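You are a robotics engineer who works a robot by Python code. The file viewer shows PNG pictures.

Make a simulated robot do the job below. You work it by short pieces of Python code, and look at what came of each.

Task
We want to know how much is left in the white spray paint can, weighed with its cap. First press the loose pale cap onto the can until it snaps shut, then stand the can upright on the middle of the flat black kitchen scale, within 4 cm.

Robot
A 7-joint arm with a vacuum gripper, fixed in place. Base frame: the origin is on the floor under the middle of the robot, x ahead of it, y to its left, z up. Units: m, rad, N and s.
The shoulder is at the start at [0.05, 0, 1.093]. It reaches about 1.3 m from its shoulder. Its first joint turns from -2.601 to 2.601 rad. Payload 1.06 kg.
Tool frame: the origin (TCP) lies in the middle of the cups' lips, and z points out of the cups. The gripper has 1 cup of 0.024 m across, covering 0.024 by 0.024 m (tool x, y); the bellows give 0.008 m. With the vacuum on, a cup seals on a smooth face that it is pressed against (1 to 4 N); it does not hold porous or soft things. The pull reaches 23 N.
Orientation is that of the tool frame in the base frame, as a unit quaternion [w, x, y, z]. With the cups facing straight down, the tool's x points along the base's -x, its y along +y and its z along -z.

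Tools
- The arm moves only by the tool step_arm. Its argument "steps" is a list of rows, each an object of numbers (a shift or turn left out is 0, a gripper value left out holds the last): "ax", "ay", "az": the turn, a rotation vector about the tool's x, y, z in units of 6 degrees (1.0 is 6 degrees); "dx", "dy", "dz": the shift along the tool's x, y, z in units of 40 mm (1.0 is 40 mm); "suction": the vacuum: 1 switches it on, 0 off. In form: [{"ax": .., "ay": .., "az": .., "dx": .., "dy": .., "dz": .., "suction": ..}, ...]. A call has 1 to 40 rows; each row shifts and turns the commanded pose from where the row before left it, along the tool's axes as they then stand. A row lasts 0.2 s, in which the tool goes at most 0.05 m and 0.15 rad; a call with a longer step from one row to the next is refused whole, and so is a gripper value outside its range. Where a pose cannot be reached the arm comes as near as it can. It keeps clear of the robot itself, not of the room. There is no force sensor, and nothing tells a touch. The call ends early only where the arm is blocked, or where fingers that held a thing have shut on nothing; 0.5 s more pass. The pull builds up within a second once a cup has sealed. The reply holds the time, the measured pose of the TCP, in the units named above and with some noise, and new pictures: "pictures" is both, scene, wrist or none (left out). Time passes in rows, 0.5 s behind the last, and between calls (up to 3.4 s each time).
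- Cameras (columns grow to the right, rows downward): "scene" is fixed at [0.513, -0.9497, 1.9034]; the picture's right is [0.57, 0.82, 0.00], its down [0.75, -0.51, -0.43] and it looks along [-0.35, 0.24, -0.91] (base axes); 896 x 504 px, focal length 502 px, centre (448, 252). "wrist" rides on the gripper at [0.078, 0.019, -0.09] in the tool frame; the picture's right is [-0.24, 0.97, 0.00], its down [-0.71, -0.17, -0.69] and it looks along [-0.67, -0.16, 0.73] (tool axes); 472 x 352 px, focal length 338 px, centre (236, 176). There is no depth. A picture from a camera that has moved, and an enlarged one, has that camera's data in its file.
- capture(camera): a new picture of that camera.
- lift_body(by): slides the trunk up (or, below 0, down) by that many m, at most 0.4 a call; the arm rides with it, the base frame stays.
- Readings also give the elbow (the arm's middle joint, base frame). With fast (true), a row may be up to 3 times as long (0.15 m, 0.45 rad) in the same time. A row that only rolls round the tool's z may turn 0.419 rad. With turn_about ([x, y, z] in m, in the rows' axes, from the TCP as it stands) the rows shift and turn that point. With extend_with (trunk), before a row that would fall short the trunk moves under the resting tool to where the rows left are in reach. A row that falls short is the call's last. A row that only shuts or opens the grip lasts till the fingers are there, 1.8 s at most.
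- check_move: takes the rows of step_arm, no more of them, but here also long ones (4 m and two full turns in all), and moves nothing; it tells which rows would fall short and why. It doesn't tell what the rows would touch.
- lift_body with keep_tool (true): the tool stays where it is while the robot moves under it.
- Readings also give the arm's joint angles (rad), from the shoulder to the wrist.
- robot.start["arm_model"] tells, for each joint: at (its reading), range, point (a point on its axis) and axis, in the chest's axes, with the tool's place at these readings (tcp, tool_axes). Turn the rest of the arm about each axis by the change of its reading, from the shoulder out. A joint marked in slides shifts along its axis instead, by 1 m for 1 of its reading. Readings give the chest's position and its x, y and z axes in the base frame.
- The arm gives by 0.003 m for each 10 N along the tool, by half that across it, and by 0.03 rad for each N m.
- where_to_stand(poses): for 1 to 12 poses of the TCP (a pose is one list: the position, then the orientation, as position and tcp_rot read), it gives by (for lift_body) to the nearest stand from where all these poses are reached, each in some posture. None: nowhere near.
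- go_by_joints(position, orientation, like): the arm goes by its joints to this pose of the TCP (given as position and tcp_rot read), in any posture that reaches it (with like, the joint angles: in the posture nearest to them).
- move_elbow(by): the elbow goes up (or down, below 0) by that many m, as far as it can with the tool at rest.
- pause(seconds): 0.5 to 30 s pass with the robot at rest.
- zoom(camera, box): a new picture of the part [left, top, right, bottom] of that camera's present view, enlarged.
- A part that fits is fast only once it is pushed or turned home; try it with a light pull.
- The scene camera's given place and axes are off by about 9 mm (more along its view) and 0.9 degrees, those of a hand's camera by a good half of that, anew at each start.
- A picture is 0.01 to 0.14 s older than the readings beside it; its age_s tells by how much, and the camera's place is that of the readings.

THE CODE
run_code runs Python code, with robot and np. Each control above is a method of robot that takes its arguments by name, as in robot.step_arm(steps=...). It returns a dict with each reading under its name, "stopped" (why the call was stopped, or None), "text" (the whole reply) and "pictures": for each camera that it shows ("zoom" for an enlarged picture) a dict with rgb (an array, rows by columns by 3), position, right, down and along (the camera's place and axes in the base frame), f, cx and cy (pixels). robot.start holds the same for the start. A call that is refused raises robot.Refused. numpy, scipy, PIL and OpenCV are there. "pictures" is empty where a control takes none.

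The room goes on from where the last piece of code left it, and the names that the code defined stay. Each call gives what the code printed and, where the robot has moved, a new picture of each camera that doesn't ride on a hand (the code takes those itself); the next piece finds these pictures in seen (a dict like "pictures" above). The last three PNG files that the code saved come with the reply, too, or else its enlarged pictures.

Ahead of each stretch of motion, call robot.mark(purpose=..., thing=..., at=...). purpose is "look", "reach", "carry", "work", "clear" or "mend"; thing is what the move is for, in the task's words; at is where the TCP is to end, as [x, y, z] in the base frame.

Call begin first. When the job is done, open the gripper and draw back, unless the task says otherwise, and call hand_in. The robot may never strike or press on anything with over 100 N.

Request:
begin()

```text
The code runs in /workdir/runs/start0.
time_s: 0.0
position: [-0.2008, -0.6372, 1.1979]
tcp_rot: [0.0, 0.0, 1.0, 0.0]
joint angles: [1.946, 1.981, 0.14, 0.126, 0.0, -1.981, -1.944]
elbow: [-0.1695, -0.5539, 1.3503]
trunk travel left (down, up): [-0.588, 0.122]
chest position: [-0.0007, -0.0005, 1.0925]
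chest axes: [[1.0, -0.0004, 0.0], [0.0004, 1.0, 0.0001], [0.0, -0.0001, 1.0]]
at 0 s; pictures: scene
```

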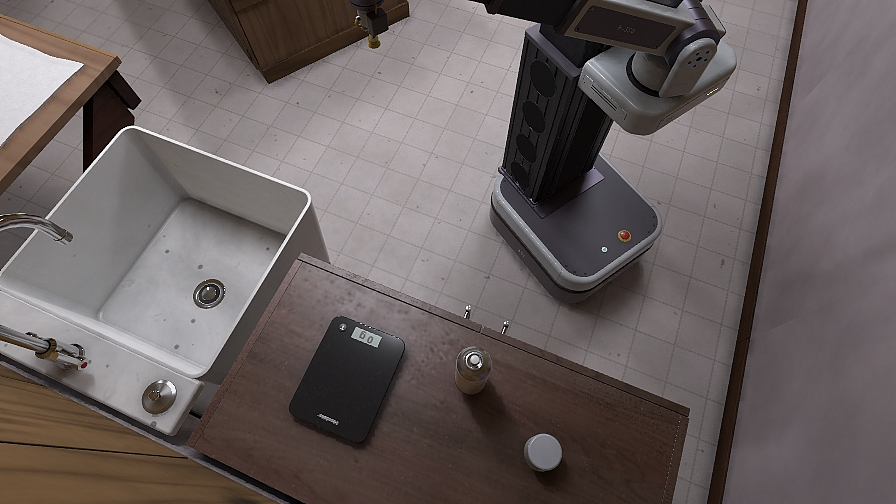

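```python
import json
print({k:(v if k!='pictures' else None) for k,v in robot.start.items()})
s=robot.start['pictures']['scene']
print({k:v for k,v in s.items() if k!='rgb'})
from PIL import Image
z1=robot.zoom(camera='scene',box=[420,320,600,490]);print(z1['text'])
Image.fromarray(z1['pictures']['zoom']['rgb']).save('a.png')
z2=robot.zoom(camera='scene',box=[270,300,450,460])
Image.fromarray(z2['pictures']['zoom']['rgb']).save('b.png')
w=robot.capture(camera='wrist')
Image.fromarray(w['pictures']['wrist']['rgb']).save('c.png')
print({k:v for k,v in w['pictures']['wrist'].items() if k!='rgb'})
```

```text
{'stopped': None, 'text': 'time_s: 0.0\nposition: [-0.2008, -0.6372, 1.1979]\ntcp_rot: [0.0, 0.0, 1.0, 0.0]\njoint angles: [1.946, 1.981, 0.14, 0.126, 0.0, -1.981, -1.944]\nelbow: [-0.1695, -0.5539, 1.3503]\ntrunk travel left (down, up): [-0.588, 0.122]\nchest position: [-0.0007, -0.0005, 1.0925]\nchest axes: [[1.0, -0.0004, 0.0], [0.0004, 1.0, 0.0001], [0.0, -0.0001, 1.0]]', 'time_s': 0.0, 'position': [-0.2008, -0.6372, 1.1979], 'tcp_rot': [0.0, 0.0, 1.0, 0.0], 'joint angles': [1.946, 1.981, 0.14, 0.126, 0.0, -1.981, -1.944], 'elbow': [-0.1695, -0.5539, 1.3503], 'trunk travel left (down, up)': [-0.588, 0.122], 'chest position': [-0.0007, -0.0005, 1.0925], 'chest axes': [[1.0, -0.0004, 0.0], [0.0004, 1.0, 0.0001], [0.0, -0.0001, 1.0]], 'pictures': None, 'arm_model': {'at': [1.94517, 1.9813, 0.14015, 0.12601, 0.0, -1.9813, -1.94482], 'range': [[-2.56563, 2.56563], [0.66323, 2.40855], [0.0, 0.31416], [0.0, 0.31416], [-2.86234, 2.86234], [-2.00713, 2.00713], [-3.00197, 3.00197]], 'point': [[0.05, 0.0001, -0.1299], [0.0501, 0.0001, 0.0001], [-0.1177, -0.4267, 0.1997], [-0.1666, -0.5514, 0.258], [-0.1666, -0.5514, 0.258], [-0.2002, -0.6368, 0.2979], [-0.2002, -0.6368, 0.2329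]], 'axis': [[0.0, -0.0001, -1.0], [-0.9307, 0.3657, 0.0], [-0.3353, -0.8534, 0.3992], [-0.3353, -0.8534, 0.3992], [-0.3353, -0.8534, 0.3992], [-0.9307, 0.3657, 0.0], [-0.0001, -0.0001, -1.0]], 'slides': [False, False, True, True, False, False, False], 'tcp': [-0.2002, -0.6368, 0.1049], 'tool_axes': [[-1.0, 0.0005, 0.0001], [0.0005, 1.0, -0.0001], [-0.0001, -0.0001, -1.0]]}}
{'position': array([ 0.513 , -0.9497,  1.9034]), 'right': array([0.5666, 0.824 , 0.    ]), 'down': array([ 0.7457, -0.5128, -0.4253]), 'along': array([-0.3505,  0.241 , -0.905 ]), 'f': 501.7, 'cx': 448.0, 'cy': 252.0, 'age_s': 0.022}
2.96 times; it has an f, cx and cy of its own
{'position': array([-0.279 , -0.6173,  1.288 ]), 'right': array([ 2.358e-01,  9.717e-01, -7.000e-04]), 'down': array([ 0.7083, -0.1714,  0.6847]), 'along': array([ 0.6653, -0.162 , -0.7288]), 'f': 337.9, 'cx': 236.0, 'cy': 176.0, 'age_s': 0.026}
at 0 s; pictures: a.png, b.png, c.png
```

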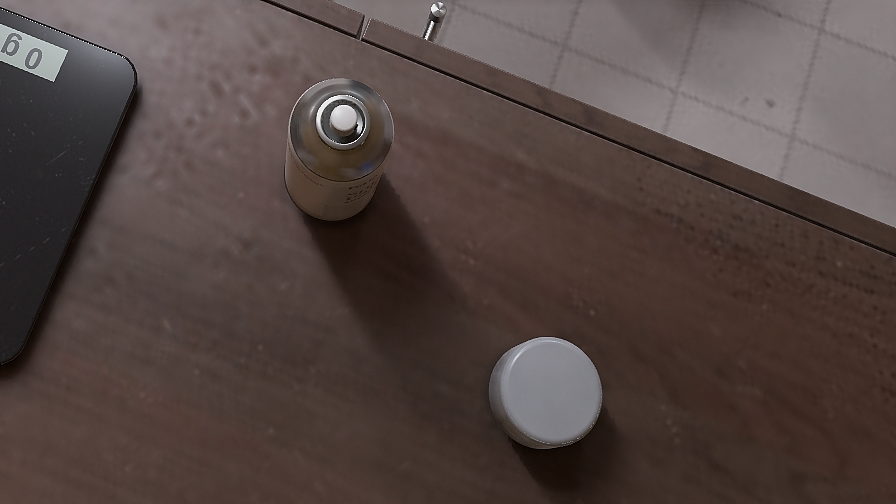

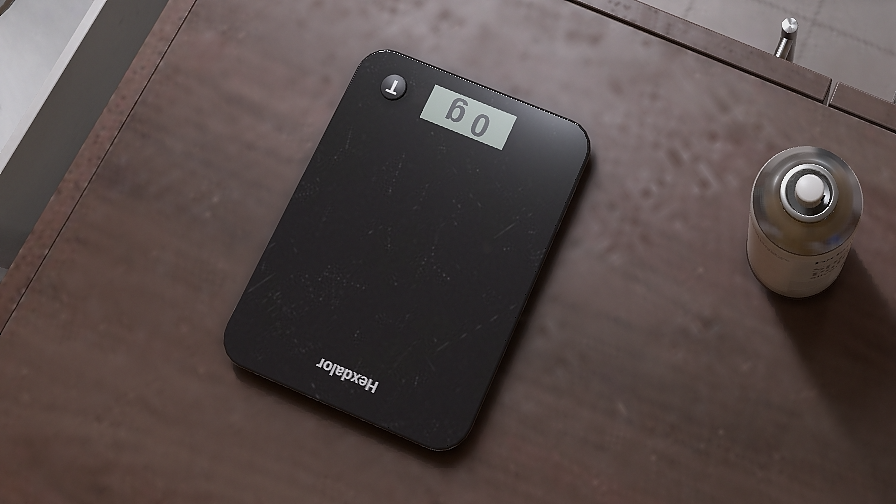

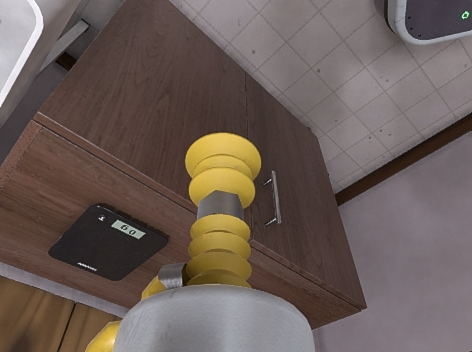

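```python
import cv2
from scipy.spatial.transform import Rotation as R
def ray(p,u,v):
    d=np.array(p['along'])+np.array(p['right'])*(u-p['cx'])/p['f']+np.array(p['down'])*(v-p['cy'])/p['f']
    return np.array(p['position']),d/np.linalg.norm(d)
def atz(p,u,v,z):
    o,d=ray(p,u,v);return o+d*(z-o[2])/d[2]
def proj(p,X):
    d=np.array(X)-np.array(p['position'])
    a=d@np.array(p['along'])
    return np.stack([p['cx']+p['f']*(d@np.array(p['right']))/a,p['cy']+p['f']*(d@np.array(p['down']))/a],-1)
def tri(rs):
    A=np.zeros((3,3));b=np.zeros(3)
    for o,d in rs:
        M=np.eye(3)-np.outer(d,d);A+=M;b+=M@o
    X=np.linalg.solve(A,b)
    return X,[float(np.linalg.norm(np.cross(X-o,d))) for o,d in rs]
def zm(cam,box,name=None):
    z=robot.zoom(camera=cam,box=box)['pictures']['zoom']
    if name: Image.fromarray(z['rgb']).save(name)
    return z
S0=robot.start['pictures']['scene'];W0=w['pictures']['wrist']
Zs=z2['pictures']['zoom'];Zcc=z1['pictures']['zoom']
Zw=zm('wrist',[30,180,190,300],'a.png')
Zcan=zm('scene',[430,328,514,412],'b.png')
Zcap=zm('scene',[501,410,585,494],'c.png')
for z in (Zw,Zcan,Zcap):print({k:v for k,v in z.items() if k!='rgb'},z['rgb'].shape)
```

```text
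{'position': array([-0.279 , -0.6173,  1.288 ]), 'right': array([ 2.358e-01,  9.717e-01, -7.000e-04]), 'down': array([ 0.7083, -0.1714,  0.6847]), 'along': array([ 0.6653, -0.162 , -0.7288]), 'f': 991.1, 'cx': 605.6, 'cy': -11.7, 'age_s': 0.026} (352, 472, 3)
{'position': array([ 0.513 , -0.9497,  1.9034]), 'right': array([0.5666, 0.824 , 0.    ]), 'down': array([ 0.7457, -0.5128, -0.4253]), 'along': array([-0.3505,  0.241 , -0.905 ]), 'f': 3010.0, 'cx': 304.0, 'cy': -456.0, 'age_s': 0.022} (504, 896, 3)
{'position': array([ 0.513 , -0.9497,  1.9034]), 'right': array([0.5666, 0.824 , 0.    ]), 'down': array([ 0.7457, -0.5128, -0.4253]), 'along': array([-0.3505,  0.241 , -0.905 ]), 'f': 3010.0, 'cx': -122.0, 'cy': -948.0, 'age_s': 0.022} (504, 896, 3)
at 0 s; pictures: a.png, b.png, c.png
```

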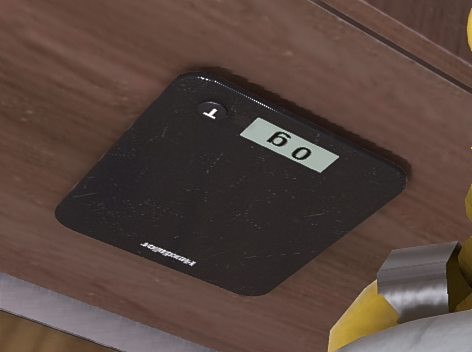

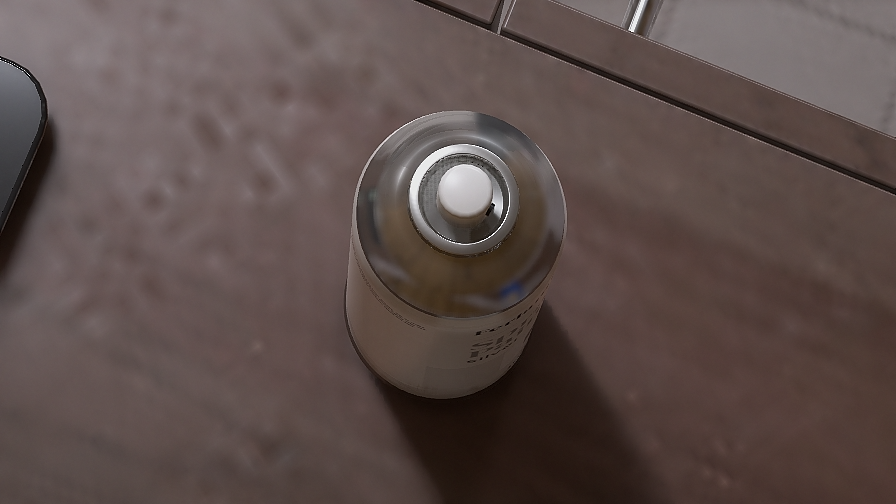

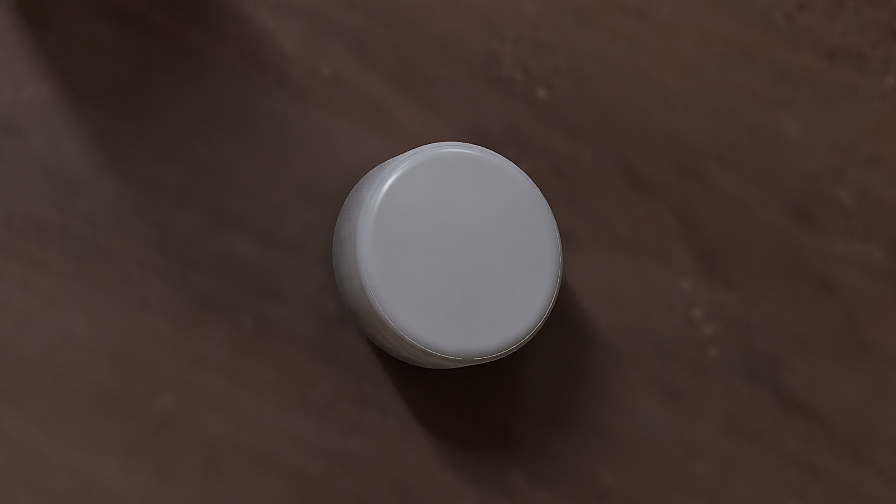

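```python
pairs=[((393,87),(212,111)),((435,85),(258,117)),((517,116),(339,155)),((502,150),(320,173)),((419,117),(240,135)),((347,376),(168,254))]
for a,b in pairs:
    print(tri([ray(Zs,*a),ray(Zw,*b)]))
print('corner',tri([ray(S0,300,254),ray(W0,37,113)]),tri([ray(S0,689,409),ray(W0,366,306)]))
for z in (0.82,0.85,0.88,0.9):
    print(z,'can base',atz(Zcan,442,300,z),'cap base',atz(Zcap,433,262,z), 'corners',atz(S0,300,254,z),atz(S0,689,409,z))
print('tcp in scene',proj(S0,robot.start['position']))
Zt=zm('scene',[335,0,419,84],'a.png');print(proj(Zt,robot.start['position']))
Zwt=zm('wrist',[160,110,290,210],'b.png');print(proj(Zwt,robot.start['position']))
```

```text
(array([ 0.13420815, -0.96530573,  0.88664848]), [0.006765585929759112, 0.006765585929759077])
(array([ 0.14841776, -0.94166426,  0.88479544]), [0.006707721779670368, 0.006707721779670417])
(array([ 0.19763316, -0.90808847,  0.88452093]), [0.006961596085474795, 0.006961596085474952])
(array([ 0.21176929, -0.92800357,  0.88551042]), [0.006953860594121528, 0.006953860594121495])
(array([ 0.16159585, -0.96114474,  0.88538531]), [0.006544954485038141, 0.006544954485038031])
(array([ 0.27777498, -1.07987486,  0.88530177]), [0.007585124104150157, 0.00758512410415034])
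corner (array([-0.08133034, -0.95879334,  0.86445191]), [0.005910201939815487, 0.00591020193981562]) (array([ 0.66782742, -0.47795897,  0.86188908]), [0.005625449634883337, 0.005625449634883283])
0.82 can base [ 0.3660608  -0.78910785  0.82      ] cap base [ 0.56711041 -0.76161838  0.82      ] corners [-0.10197642 -0.95462507  0.82      ] [ 0.67479869 -0.45256078  0.82      ]
0.85 can base [ 0.37012963 -0.79355474  0.85      ] cap base [ 0.56561206 -0.76682647  0.85      ] corners [-0.08494735 -0.9544887   0.85      ] [ 0.67031839 -0.46632687  0.85      ]
0.88 can base [ 0.37419847 -0.79800164  0.88      ] cap base [ 0.56411371 -0.77203457  0.88      ] corners [-0.06791828 -0.95435232  0.88      ] [ 0.66583808 -0.48009295  0.88      ]
0.9 can base [ 0.37691103 -0.80096623  0.9       ] cap base [ 0.56311481 -0.77550663  0.9       ] corners [-0.05656557 -0.9542614   0.9       ] [ 0.66285121 -0.48927034  0.9       ]
tcp in scene [371.52582677  47.73372187]
[415.18544666 286.48376087]
[266.49426596 203.85683259]
at 0 s; pictures: a.png, b.png
```

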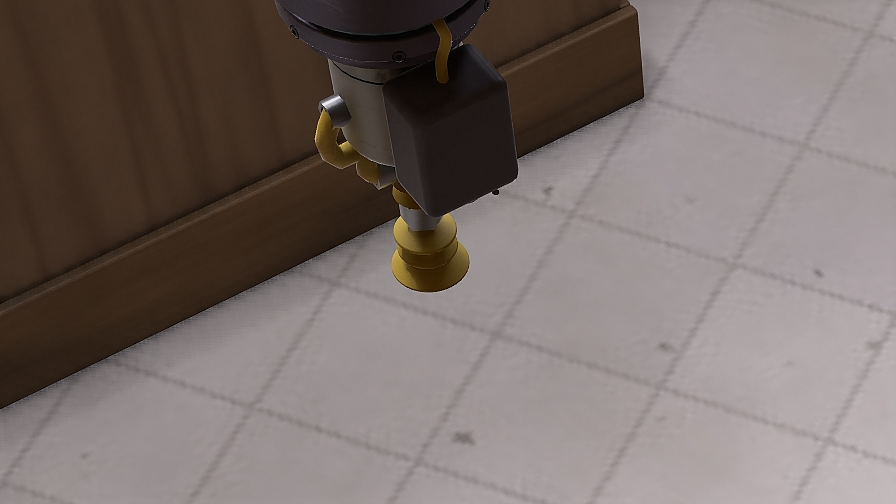

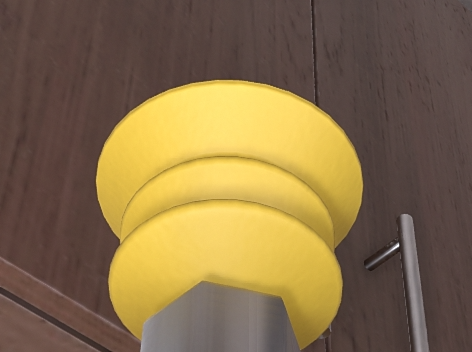

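```python
def Rq(q): return R.from_quat([q[1],q[2],q[3],q[0]]).as_matrix()
R0=Rq([0,0,1,0])
cmd=np.array(robot.start['position'],float)
def wcam(P):
    p=dict(W0);p['position']=np.array(P)+R0@np.array([0.078,0.019,-0.09]);return p
for z in (0.98,1.0,1.02,1.04,1.06):
    print(z,'rim',atz(Zcan,461,215,z),np.linalg.norm(atz(Zcan,356,215,z)-atz(Zcan,566,215,z)),'nozzle',atz(Zcan,465,189,z))
print('base',atz(Zcan,437,308,0.865),np.linalg.norm(atz(Zcan,345,308,.865)-atz(Zcan,529,308,.865)))
for z in (0.9,0.91,0.92): print(z,'cap top',atz(Zcap,459,252,z),np.linalg.norm(atz(Zcap,356,252,z)-atz(Zcap,562,252,z)))
for P in ([0.1,-0.70,1.18],[0.2,-0.72,1.17],[0.3,-0.745,1.14],[0.37,-0.76,1.12],[0.565,-0.77,1.0]):
    c=wcam(P);print(P,[proj(c,X).round() for X in ([0.372,-0.796,1.03],[0.372,-0.796,0.865],[0.565,-0.77,0.91],[0.23,-1.0,0.885])])
def rows_to(pts,suction=None,vmax=0.045,acc=0.015,start=None):
    # smooth path through pts from the commanded position
    from scipy.interpolate import CubicSpline
    P=np.vstack([cmd if start is None else start]+[np.array(p,float) for p in pts])
    t=np.r_[0,np.cumsum(np.linalg.norm(np.diff(P,axis=0),axis=1))]
    cs=CubicSpline(t,P,bc_type='natural');tt=np.linspace(0,t[-1],500);Q=cs(tt)
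    s=np.r_[0,np.cumsum(np.linalg.norm(np.diff(Q,axis=0),axis=1))];L=s[-1]
    n=1
    while True:
        v=np.array([min(vmax,acc*(i+1),acc*(n-i)) for i in range(n)])
        if v.sum()>=L:break
        n+=1
    ss=np.r_[0,np.cumsum(v*L/v.sum())]
    X=np.stack([np.interp(ss,s,Q[:,k]) for k in range(3)],1)
    rows=[]
    for d in np.diff(X,axis=0):
        e=R0.T@d/0.04;r=dict(dx=float(e[0]),dy=float(e[1]),dz=float(e[2]))
        if suction is not None:r['suction']=suction
        rows.append(r)
    return rows,X
rows,X=rows_to([[0.2,-0.72,1.17],[0.37,-0.76,1.12],[0.565,-0.77,1.0],[0.565,-0.77,0.91]])
print(len(rows));print(robot.check_move(steps=rows)['text'])
print(robot.where_to_stand(poses=[[0.565,-0.77,0.9,0,0,1,0],[0.372,-0.796,1.03,0,0,1,0],[0.23,-1.0,1.05,0,0,1,0],[0.23,-1.0,1.2,0,0,1,0]])['text'])
```

```text
0.98 rim [ 0.3701114  -0.79300222  0.98      ] 0.06443590953520961 nozzle [ 0.36431148 -0.7873032   0.98      ]
1.0 rim [ 0.37320624 -0.79639615  1.        ] 0.06304028662996367 nozzle [ 0.36753194 -0.79082057  1.        ]
1.02 rim [ 0.37630108 -0.79979009  1.02      ] 0.06164466372471762 nozzle [ 0.3707524  -0.79433794  1.02      ]
1.04 rim [ 0.37939591 -0.80318402  1.04      ] 0.06024904081947155 nozzle [ 0.37397285 -0.7978553   1.04      ]
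1.06 rim [ 0.38249075 -0.80657795  1.06      ] 0.05885341791422547 nozzle [ 0.37719331 -0.80137267  1.06      ]
base [ 0.37338809 -0.79875028  0.865     ] 0.06266579462266464
0.9 cap top [ 0.56543748 -0.76704044  0.9       ] 0.0639070478773128
0.91 cap top [ 0.56491488 -0.76886085  0.91      ] 0.06327014287554567
0.92 cap top [ 0.56439228 -0.77068125  0.92      ] 0.06263323787377847
[0.1, -0.7, 1.18] [array([213., 258.]), array([218., 170.]), array([258., 257.]), array([ 49., 132.])]
[0.2, -0.72, 1.17] [array([204., 211.]), array([212., 121.]), array([259., 228.]), array([ 9., 65.])]
[0.3, -0.745, 1.14] [array([193., 151.]), array([207.,  58.]), array([264., 199.]), array([-60., -30.])]
[0.37, -0.76, 1.12] [array([176.,  76.]), array([199.,  -7.]), array([266., 170.]), array([-142., -140.])]
[0.565, -0.77, 1.0] [array([1175., 1698.]), array([ -16., -636.]), array([236.,  58.]), array([-5211., -4862.])]
23
every row is in reach
by: 0.1
at 0 s; pictures: scene
```

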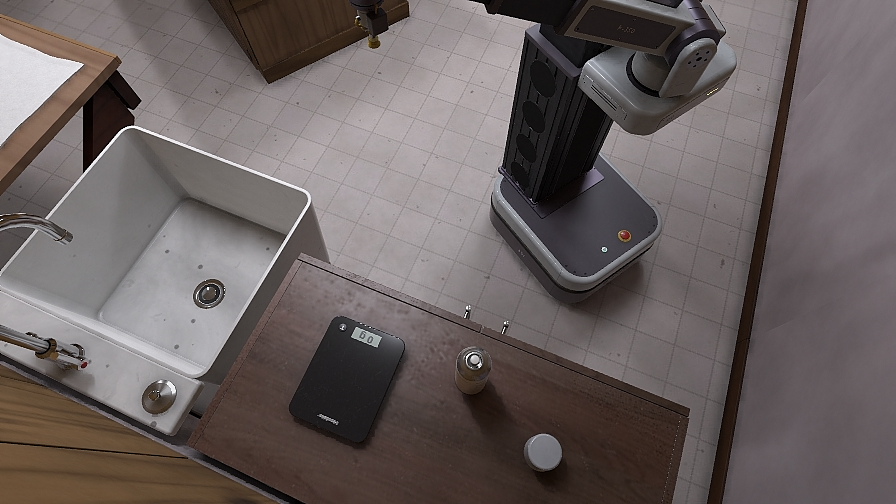

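```python
def longrows(pts):
    P=np.vstack([cmd]+pts);return [dict(zip(('dx','dy','dz'),map(float,R0.T@d/0.04))) for d in np.diff(P,axis=0)]
print(robot.check_move(steps=longrows([[0.565,-0.77,1.0],[0.565,-0.77,0.9],[0.565,-0.77,1.1],[0.372,-0.796,1.1],[0.372,-0.796,1.03],[0.372,-0.796,1.11],[0.23,-1.0,1.11],[0.23,-1.0,1.05],[0.23,-1.0,1.18]]))['text'])
for P in ([0.15,-0.66,1.17],[0.2,-0.67,1.16],[0.22,-0.68,1.15],[0.3,-0.70,1.13],[0.33,-0.72,1.11],[0.35,-0.73,1.11],[0.52,-0.76,1.02],[0.55,-0.768,0.99],[0.565,-0.77,0.97]):
    c=wcam(P);print(P,[proj(c,X).round() for X in ([0.372,-0.796,1.03],[0.372,-0.796,0.865],[0.565,-0.77,0.91],[0.23,-1.0,0.885],[0.18,-0.935,0.885])],proj(S0,P).round())
```

```text
every row is in reach
[0.15, -0.66, 1.17] [array([167., 246.]), array([184., 155.]), array([231., 250.]), array([ -5., 112.]), array([12., 64.])] [467. 189.]
[0.2, -0.67, 1.16] [array([157., 225.]), array([177., 132.]), array([229., 237.]), array([-33.,  79.]), array([-17.,  22.])] [479. 216.]
[0.22, -0.68, 1.15] [array([157., 220.]), array([178., 123.]), array([232., 234.]), array([-44.,  65.]), array([-28.,   2.])] [481. 231.]
[0.3, -0.7, 1.13] [array([136., 171.]), array([168.,  71.]), array([232., 209.]), array([-109.,  -14.]), array([-101., -107.])] [499. 277.]
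[0.33, -0.72, 1.11] [array([137., 153.]), array([172.,  48.]), array([241., 203.]), array([-143.,  -55.]), array([-140., -173.])] [499. 302.]
[0.35, -0.73, 1.11] [array([139., 125.]), array([175.,  26.]), array([246., 192.]), array([-159.,  -90.]), array([-159., -224.])] [502. 315.]
[0.52, -0.76, 1.02] [array([ -908., -1378.]), array([  69., -323.]), array([237., 111.]), array([-1334., -1177.]), array([-3770., -4731.])] [543. 421.]
[0.55, -0.768, 0.99] [array([1277., 1634.]), array([  -3., -550.]), array([239.,  92.]), array([-4432., -3888.]), array([4064., 4909.])] [548. 441.]
[0.565, -0.77, 0.97] [array([741., 849.]), array([ -92., -785.]), array([236.,  85.]), array([33157., 28389.]), array([2045., 2379.])] [550. 450.]
at 0 s; pictures: scene
```

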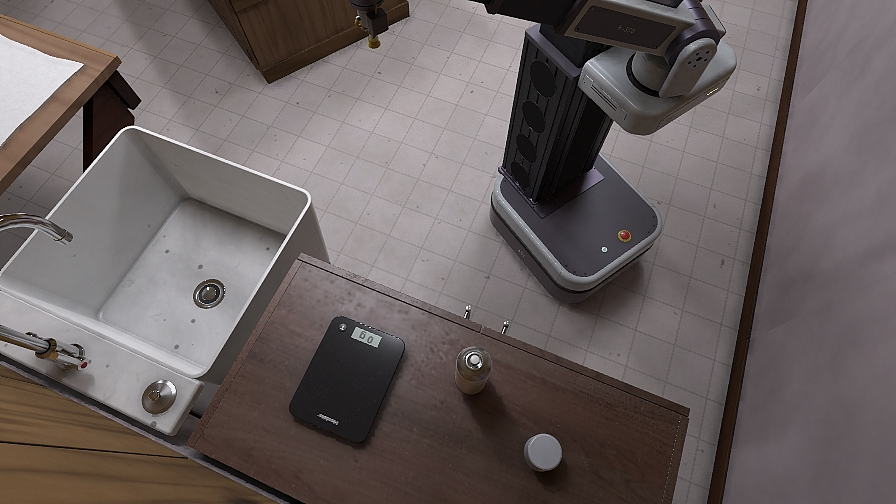

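```python
log=[]
def go(pts,suction=None,vmax=0.045,acc=0.015,pictures='both'):
    global cmd
    rows,X=rows_to(pts,suction,vmax,acc)
    r=robot.step_arm(steps=rows,pictures=pictures)
    cmd=X[-1].copy();log.append((cmd.copy(),r))
    print(r['text']);print('stopped',r['stopped'],'cmd',cmd,'err',np.array(r['position'])-cmd)
    return r
def zat(cam,pic,X,half,name=None):
    u,v=proj(pic,X);H,W=pic['rgb'].shape[:2]
    hw=half*W/H
    u=min(max(u,hw),W-hw);v=min(max(v,half),H-half)
    return zm(cam,[float(u-hw),float(v-half),float(u+hw),float(v+half)],name)
robot.mark(purpose='reach',thing='loose pale cap',at=[0.565,-0.769,0.91])
r1=go([[0.21,-0.68,1.155]],suction=0)
W1=r1['pictures']['wrist'];S1=r1['pictures']['scene']
Image.fromarray(W1['rgb']).resize((944,704),Image.LANCZOS).save('a.png')
W1can=zat('wrist',W1,[0.372,-0.796,0.96],80,'b.png')
S1t=zat('scene',S1,r1['position'],42,'c.png')
```

```text
time_s: 2.9
position: [0.2115, -0.681, 1.1549]
tcp_rot: [-0.001, 0.001, 1.0, 0.0]
joint angles: [1.339, 1.92, 0.138, 0.126, -0.002, -1.92, -1.339]
elbow: [0.1884, -0.5873, 1.3126]
joints allow a turn about the tool's z of: [4.189, -1.571]
trunk travel left (down, up): [-0.588, 0.122]
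chest position: [-0.0005, -0.0005, 1.0925]
chest axes: [[1.0, 0.0, -0.0001], [0.0, 1.0, 0.0001], [0.0001, -0.0001, 1.0]]
stopped None cmd [ 0.21  -0.68   1.155] err [ 1.5e-03 -1.0e-03 -1.0e-04]
at 3 s; pictures: scene, a.png, b.png, c.png
```

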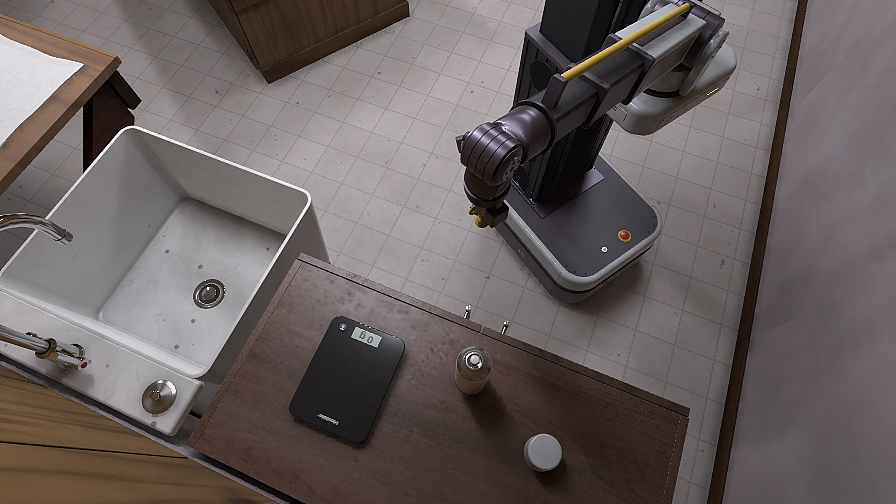

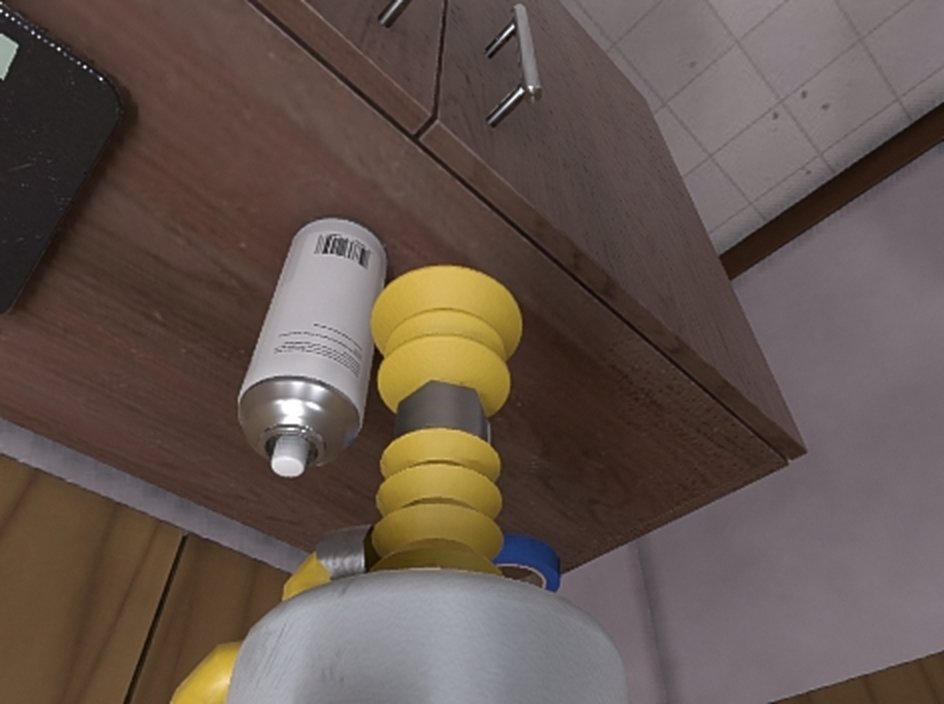

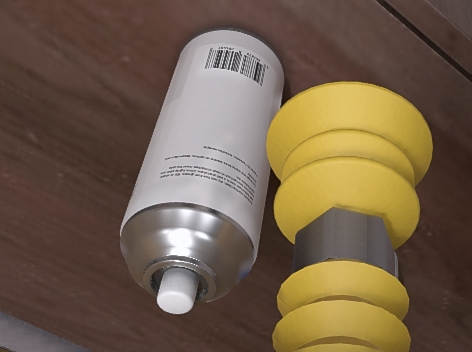

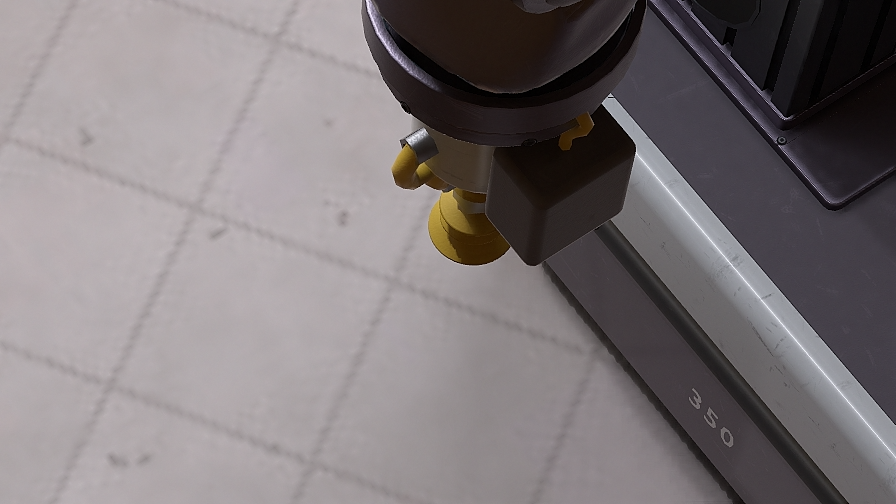

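```python
W1top=zm('wrist',[110,182,190,242],'a.png')
W1base=zm('wrist',[130,95,210,155],'b.png')
W1sc=zm('wrist',[0,0,120,90])
W1door=zm('wrist',[180,0,300,90])
W1corner=zm('wrist',[350,195,430,255])
print(tri([ray(Zcan,465,189),ray(W1can,175,302)]))
print(tri([ray(Zcan,461,215),ray(W1can,188,247)]))
for p in (W1,W1can,W1top,W1base,W1sc,W1door):print(p['position'],p['along'],p['right'],p['f'],p['cx'],p['cy'])
c=robot.capture(camera='wrist');print(c['text'],c.keys())
```

```text
(array([ 0.37063719, -0.80430381,  1.04355828]), [0.0070024362211544774, 0.007002436221154377])
(array([ 0.37082951, -0.80438195,  1.01130491]), [0.007327510206487372, 0.007327510206487279])
[ 0.1315 -0.661   1.2445] [ 0.6634 -0.1617 -0.7306] [ 2.361e-01  9.717e-01 -7.000e-04] 337.9 236.0 176.0
[ 0.1315 -0.661   1.2445] [ 0.6634 -0.1617 -0.7306] [ 2.361e-01  9.717e-01 -7.000e-04] 743.2 377.6 176.7
[ 0.1315 -0.661   1.2445] [ 0.6634 -0.1617 -0.7306] [ 2.361e-01  9.717e-01 -7.000e-04] 1982.3 740.5 -35.2
[ 0.1315 -0.661   1.2445] [ 0.6634 -0.1617 -0.7306] [ 2.361e-01  9.717e-01 -7.000e-04] 1982.3 623.2 475.2
[ 0.1315 -0.661   1.2445] [ 0.6634 -0.1617 -0.7306] [ 2.361e-01  9.717e-01 -7.000e-04] 1321.5 923.0 688.4
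[ 0.1315 -0.661   1.2445] [ 0.6634 -0.1617 -0.7306] [ 2.361e-01  9.717e-01 -7.000e-04] 1321.5 220.4 688.4
taken dict_keys(['stopped', 'text', 'taken', 'pictures'])
at 3 s; pictures: a.png, b.png
```

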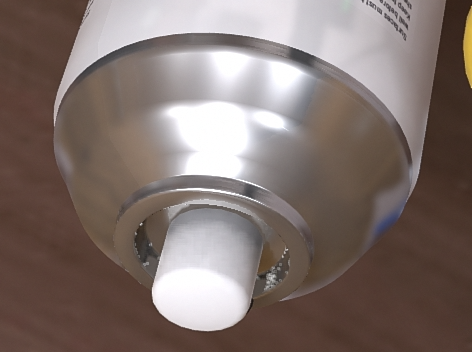

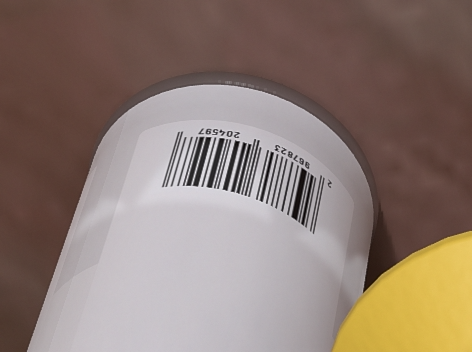

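```python
r2=go([[0.365,-0.742,1.105]])
W2=r2['pictures']['wrist'];S2=r2['pictures']['scene']
Image.fromarray(W2['rgb']).resize((944,704),Image.LANCZOS).save('a.png')
W2top=zat('wrist',W2,[0.371,-0.806,1.022],62,'b.png')
S2t=zat('scene',S2,r2['position'],42,'c.png')
```

```text
time_s: 4.5
position: [0.3657, -0.7406, 1.1058]
tcp_rot: [-0.001, 0.001, 1.0, 0.0]
joint angles: [1.168, 1.82, 0.182, 0.171, 0.0, -1.82, -1.168]
elbow: [0.3281, -0.6544, 1.2732]
joints allow a turn about the tool's z of: [4.189, -1.745]
trunk travel left (down, up): [-0.588, 0.122]
chest position: [-0.0006, -0.0005, 1.0925]
chest axes: [[1.0, 0.0, 0.0], [0.0, 1.0, 0.0001], [0.0, -0.0001, 1.0]]
stopped None cmd [ 0.365 -0.742  1.105] err [0.0007 0.0014 0.0008]
at 4 s; pictures: scene, a.png, b.png, c.png
```

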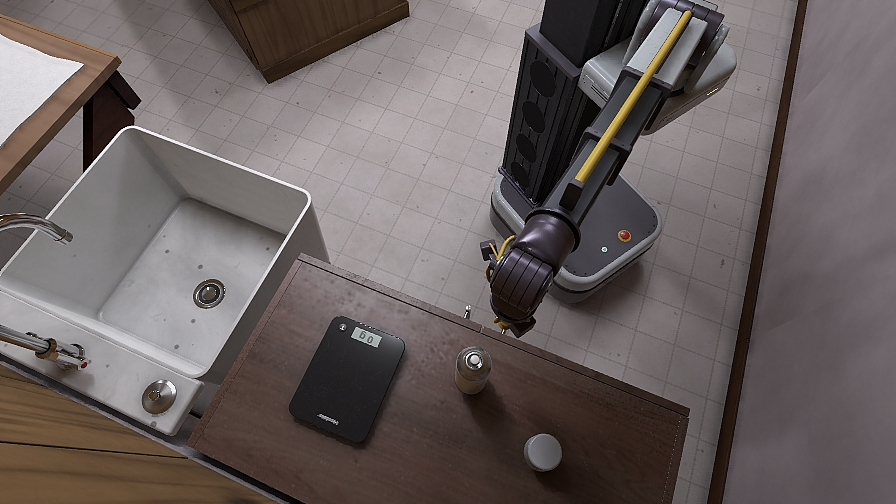

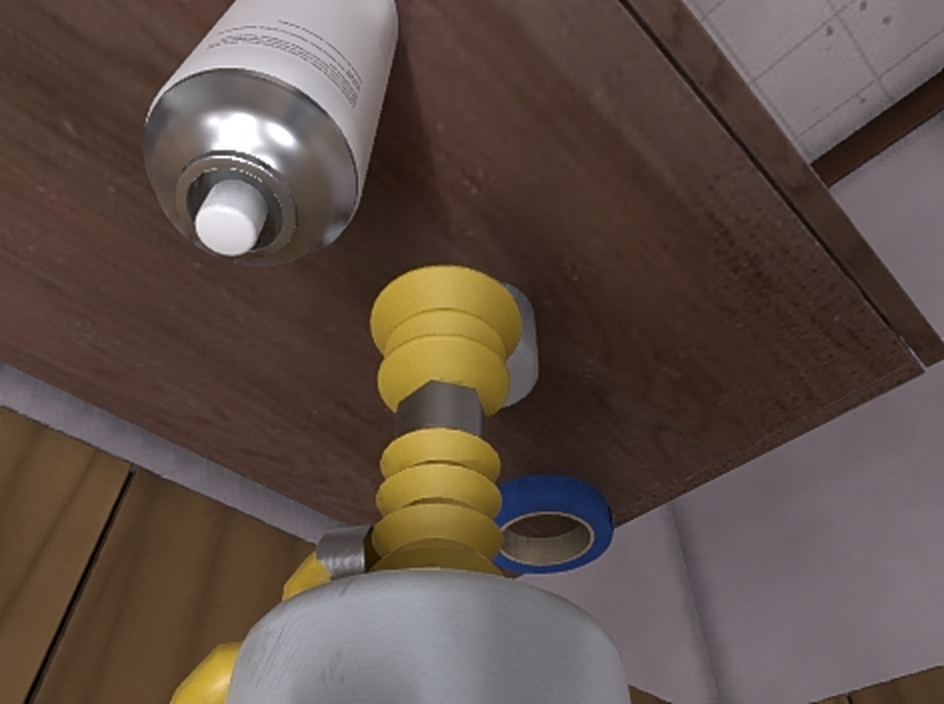

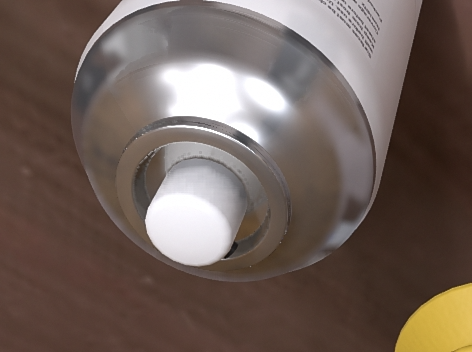

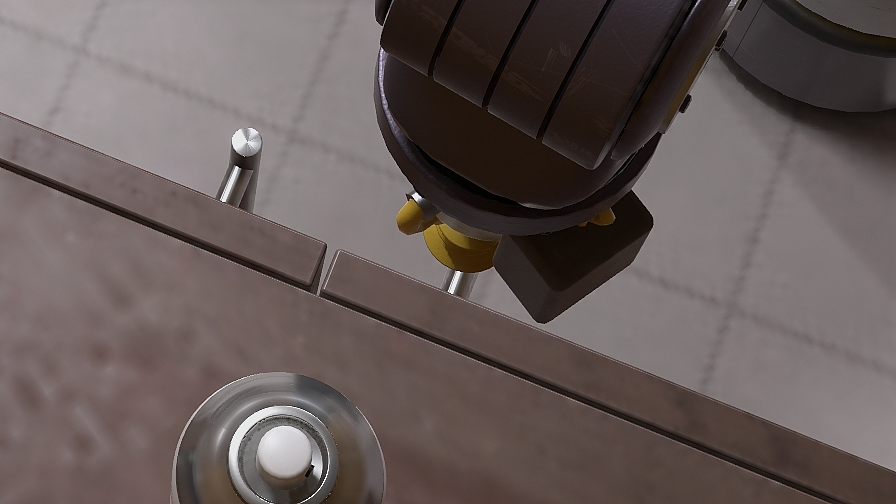

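```python
W2corner=zm('wrist',[392,150,472,210],'a.png')
W2cap=zm('wrist',[170,120,290,210],'b.png')
W2noz=zm('wrist',[76,72,156,132],'c.png')
W2tiles=[zm('wrist',[x,y,x+160,y+120]) for x in (0,156,312) for y in (0,116)]
print(tri([ray(W2top,190,229),ray(W1top,202,297)]))
print(tri([ray(W2top,190,229),ray(Zcan,465,189)]))
print(W2['position'],W2top['position'],W2tiles[-1]['position'])
```

```text
(array([ 0.37152257, -0.81232932,  1.0385661 ]), [0.0005224284342697121, 0.0005224284342695372])
(array([ 0.37103488, -0.80297014,  1.04731317]), [0.005621083778482027, 0.005621083778481959])
[ 0.2882 -0.7225  1.196 ] [ 0.2882 -0.7225  1.196 ] [ 0.2882 -0.7225  1.196 ]
at 4 s; pictures: a.png, b.png, c.png
```

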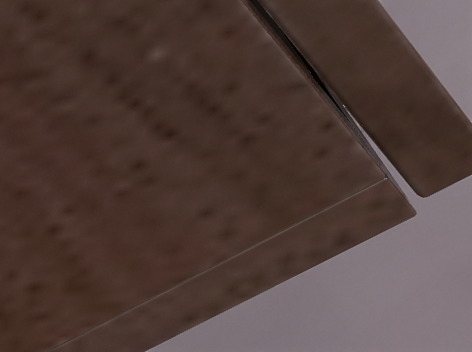

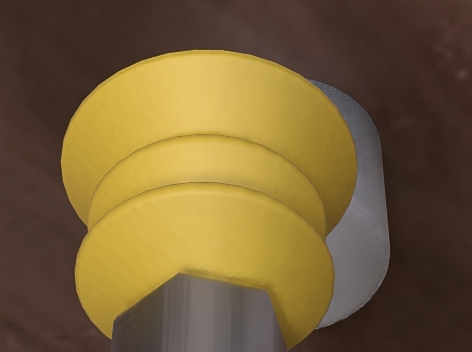

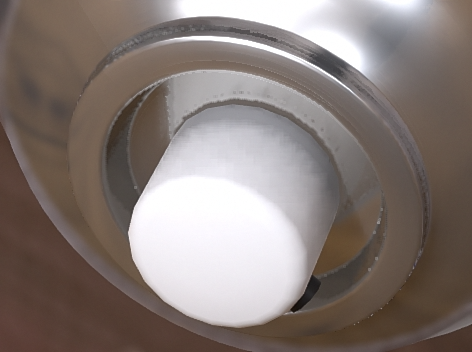

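```python
r3=go([[0.48,-0.762,1.052],[0.552,-0.774,0.985]])
W3=r3['pictures']['wrist'];S3=r3['pictures']['scene']
Image.fromarray(W3['rgb']).resize((944,704),Image.LANCZOS).save('a.png')
W3cap=zat('wrist',W3,[0.566,-0.778,0.9],84,'b.png')
S3t=zat('scene',S3,r3['position'],42,'c.png')
```

```text
time_s: 6.5
position: [0.5518, -0.7732, 0.9863]
tcp_rot: [0.0, 0.001, 1.0, 0.0]
joint angles: [0.995, 1.663, 0.229, 0.218, 0.0, -1.663, -0.995]
elbow: [0.4991, -0.6879, 1.1677]
joints allow a turn about the tool's z of: [4.014, -1.92]
trunk travel left (down, up): [-0.588, 0.122]
chest position: [-0.0006, -0.0004, 1.0925]
chest axes: [[1.0, 0.0, 0.0], [0.0, 1.0, 0.0], [0.0, 0.0, 1.0]]
stopped None cmd [ 0.552 -0.774  0.985] err [-0.0002  0.0008  0.0013]
at 7 s; pictures: scene, a.png, b.png, c.png
```

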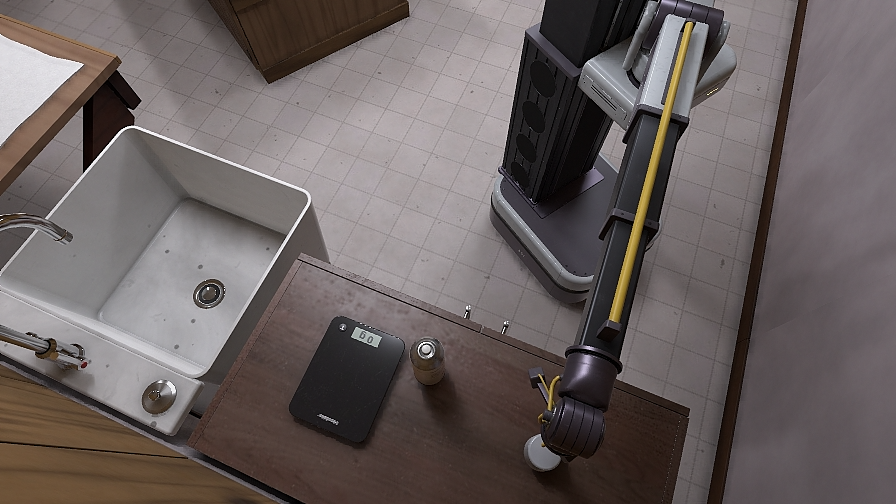

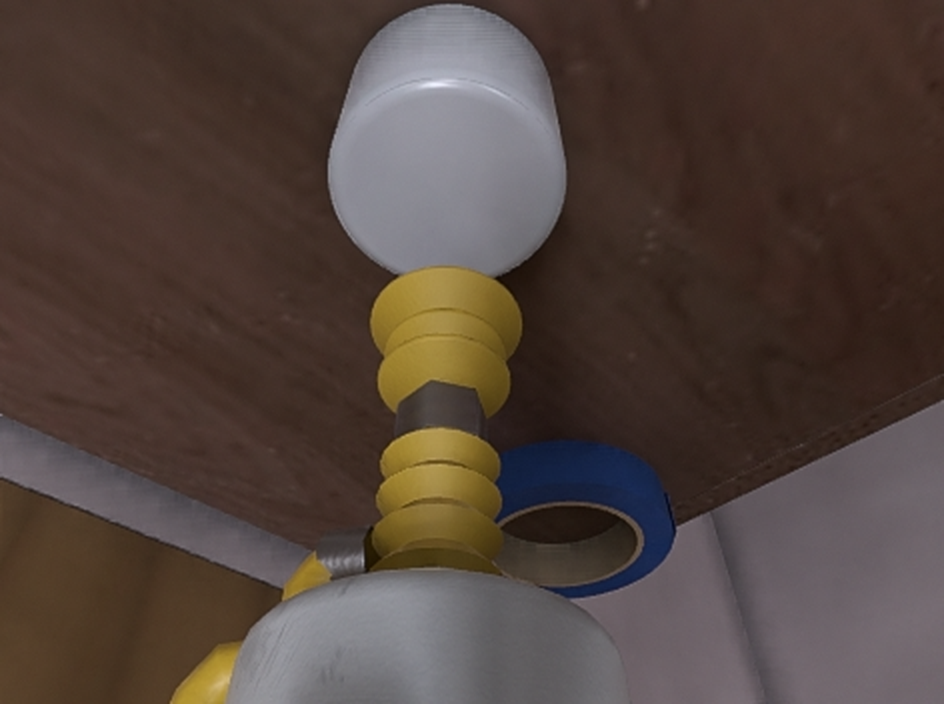

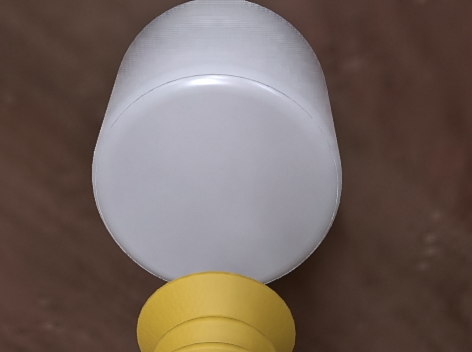

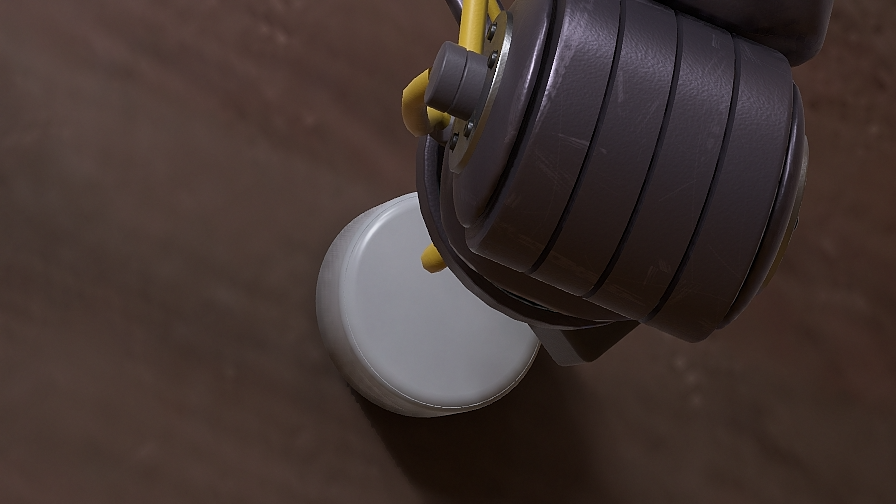

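```python
Zcan2=zm('scene',[386,318,470,402],'a.png')
Image.fromarray(np.hstack([S2['rgb'][290:460,280:560],S3['rgb'][290:460,280:560],seen['scene']['rgb'][290:460,280:560]])).save('b.png')
W3cap2=zm('wrist',[124,0,324,150],'c.png')
W3tiles=[zm('wrist',[x,y,x+160,y+120]) for x in (0,156,312) for y in (0,116)]
rows,X=rows_to([[0.48,-0.762,1.052],[0.552,-0.774,0.985]],start=np.array([0.365,-0.742,1.105]))
print(X.round(3))
print('TCP to old nozzle',np.linalg.norm(X-[0.371,-0.81,1.04],axis=1).round(3))
```

```text
[[ 0.365 -0.742  1.105]
 [ 0.377 -0.744  1.101]
 [ 0.4   -0.748  1.092]
 [ 0.435 -0.754  1.078]
 [ 0.468 -0.76   1.06 ]
 [ 0.498 -0.765  1.038]
 [ 0.526 -0.77   1.012]
 [ 0.543 -0.773  0.994]
 [ 0.552 -0.774  0.985]]
TCP to old nozzle [0.094 0.09  0.086 0.093 0.111 0.135 0.162 0.182 0.193]
at 7 s; pictures: a.png, b.png, c.png
```

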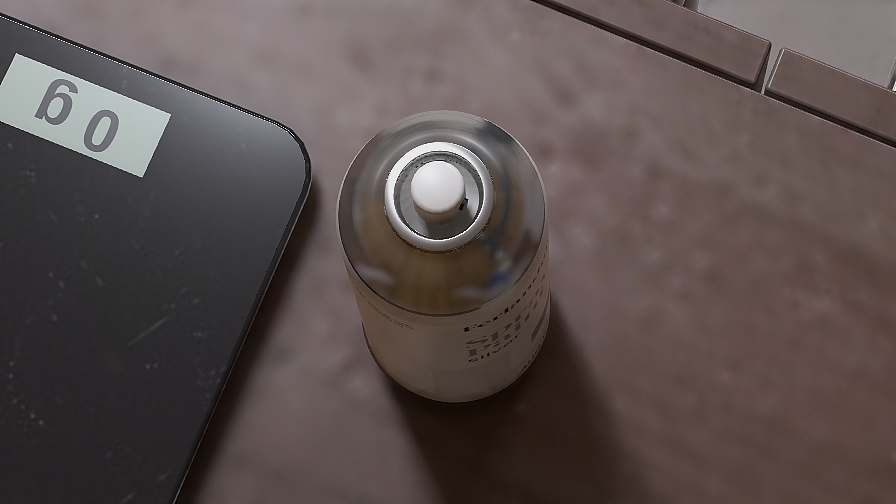

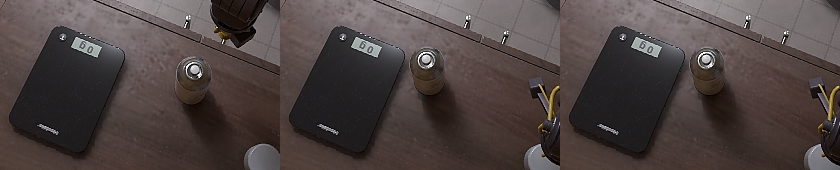

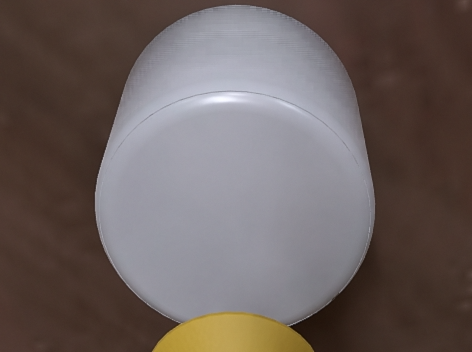

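```python
from scipy.ndimage import map_coordinates,gaussian_filter
from scipy.interpolate import splprep,splev
def chan(p,kind):
    a=p['rgb'].astype(float)
    if kind=='gray':return a.mean(2)
    if kind=='yellow':return (a[...,0]+a[...,1])/2-a[...,2]
    if kind=='blue':return a[...,2]
    if kind=='red':return a[...,0]-a[...,1]
def snap(p,pts,kind='gray',sign=0,n=30,w=5,sig=0.8):
    pts=np.array(pts,float);k=min(3,len(pts)-1)
    tck,_=splprep(pts.T,s=0,k=k);t=np.linspace(0,1,n)
    Q=np.array(splev(t,tck)).T;T=np.array(splev(t,tck,der=1)).T;T/=np.linalg.norm(T,axis=1)[:,None]
    N=np.stack([T[:,1],-T[:,0]],1)  # outward for clockwise-on-screen
    im=gaussian_filter(chan(p,kind),sig);s=np.arange(-w,w+.01,.1);out=[]
    for q,nn in zip(Q,N):
        L=q+s[:,None]*nn;g=np.gradient(map_coordinates(im,[L[:,1],L[:,0]],order=3,mode='nearest'))
        g=np.abs(g) if sign==0 else g*sign
        out.append(L[np.argmax(g)])
    return np.array(out)
def show(p,sets,sc=2,curves=()):
    im=cv2.resize(p['rgb'],None,fx=sc,fy=sc,interpolation=cv2.INTER_CUBIC)
    for C in curves: cv2.polylines(im,[np.round(((np.array(C)+.5)*sc-.5)*16).astype(np.int32)],False,(0,255,0),1,cv2.LINE_AA,4)
    for S in sets:
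        for q in S: cv2.circle(im,tuple(int(round(x)) for x in (np.array(q)+.5)*sc-.5),2,(255,0,0),-1)
    return im
E={}
E['cupW']=(Zwt,snap(Zwt,[(112,228),(96,180),(112,133),(160,95),(230,80),(300,97),(347,138),(362,185),(345,232)],'yellow',-1))
E['cupS0']=(Zt,snap(Zt,[(463,246),(469,262),(457,283),(430,292),(403,283),(391,262)],'yellow',-1,n=20))
E['cupS1']=(S1t,snap(S1t,[(506,249),(490,261),(470,265),(445,256),(429,233),(433,207)],'yellow',-1,n=20))
E['cupS2']=(S2t,snap(S2t,[(490,267),(470,273),(448,268),(432,254),(425,237)],'yellow',-1,n=15))
E['capS']=(Zcap,snap(Zcap,[(332,258),(343,205),(372,170),(415,148),(450,141),(505,158),(548,205),(563,262),(548,315),(505,355),(445,368),(390,354),(347,311),(333,270)],'blue',-1,n=70))
E['capW3']=(W3cap2,snap(W3cap2,[(170,316),(125,280),(97,222),(99,170),(112,125),(130,72),(175,22),(240,5),(300,23),(345,70),(362,125),(375,200),(358,268),(300,320)],'blue',-1,n=70))
E['capW2']=(W2cap,snap(W2cap,[(318,82),(350,97),(376,128),(384,170),(389,240),(381,284),(355,312),(326,326)],'blue',-1,n=25))
E['rimW2']=(W2top,snap(W2top,[(77,72),(97,38),(130,14),(160,3)],'gray',1,n=12,w=4).tolist()+snap(W2top,[(235,4),(285,26),(330,64),(363,115),(376,165),(375,190)],'gray',1,n=25,w=4).tolist())
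E['rimW1']=(W1top,snap(W1top,[(57,108),(80,73),(130,44),(200,33),(270,42),(340,72),(392,118),(412,165)],'gray',1,n=35,w=4))
E['rimS']=(Zcan,snap(Zcan,[(563,240),(548,275),(512,306),(465,318),(415,308),(377,278),(359,242)],'gray',1,n=30,w=4))
E['rimS2']=(Zcan2,snap(Zcan2,[(545,232),(530,270),(495,302),(447,315),(397,306),(359,277),(341,242)],'gray',1,n=30,w=4))
def sheet(keys,name,sc=1.5):
    ims=[show(E[k][0],[E[k][1]],sc) for k in keys]
    ims=[i[:,int(212*sc):int(684*sc)][int(76*sc):int(428*sc)] if i.shape[1]>472*sc+5 else i for i in ims]
    while len(ims)%2:ims.append(ims[0]*0)
    Image.fromarray(np.vstack([np.hstack(ims[i:i+2]) for i in range(0,len(ims),2)])).save(name)
sheet(['cupW','cupS0','cupS1','cupS2'],'a.png');sheet(['capS','capW3','capW2'],'b.png');sheet(['rimW2','rimW1','rimS','rimS2'],'c.png')
```

```text
at 7 s; pictures: a.png, b.png, c.png
```

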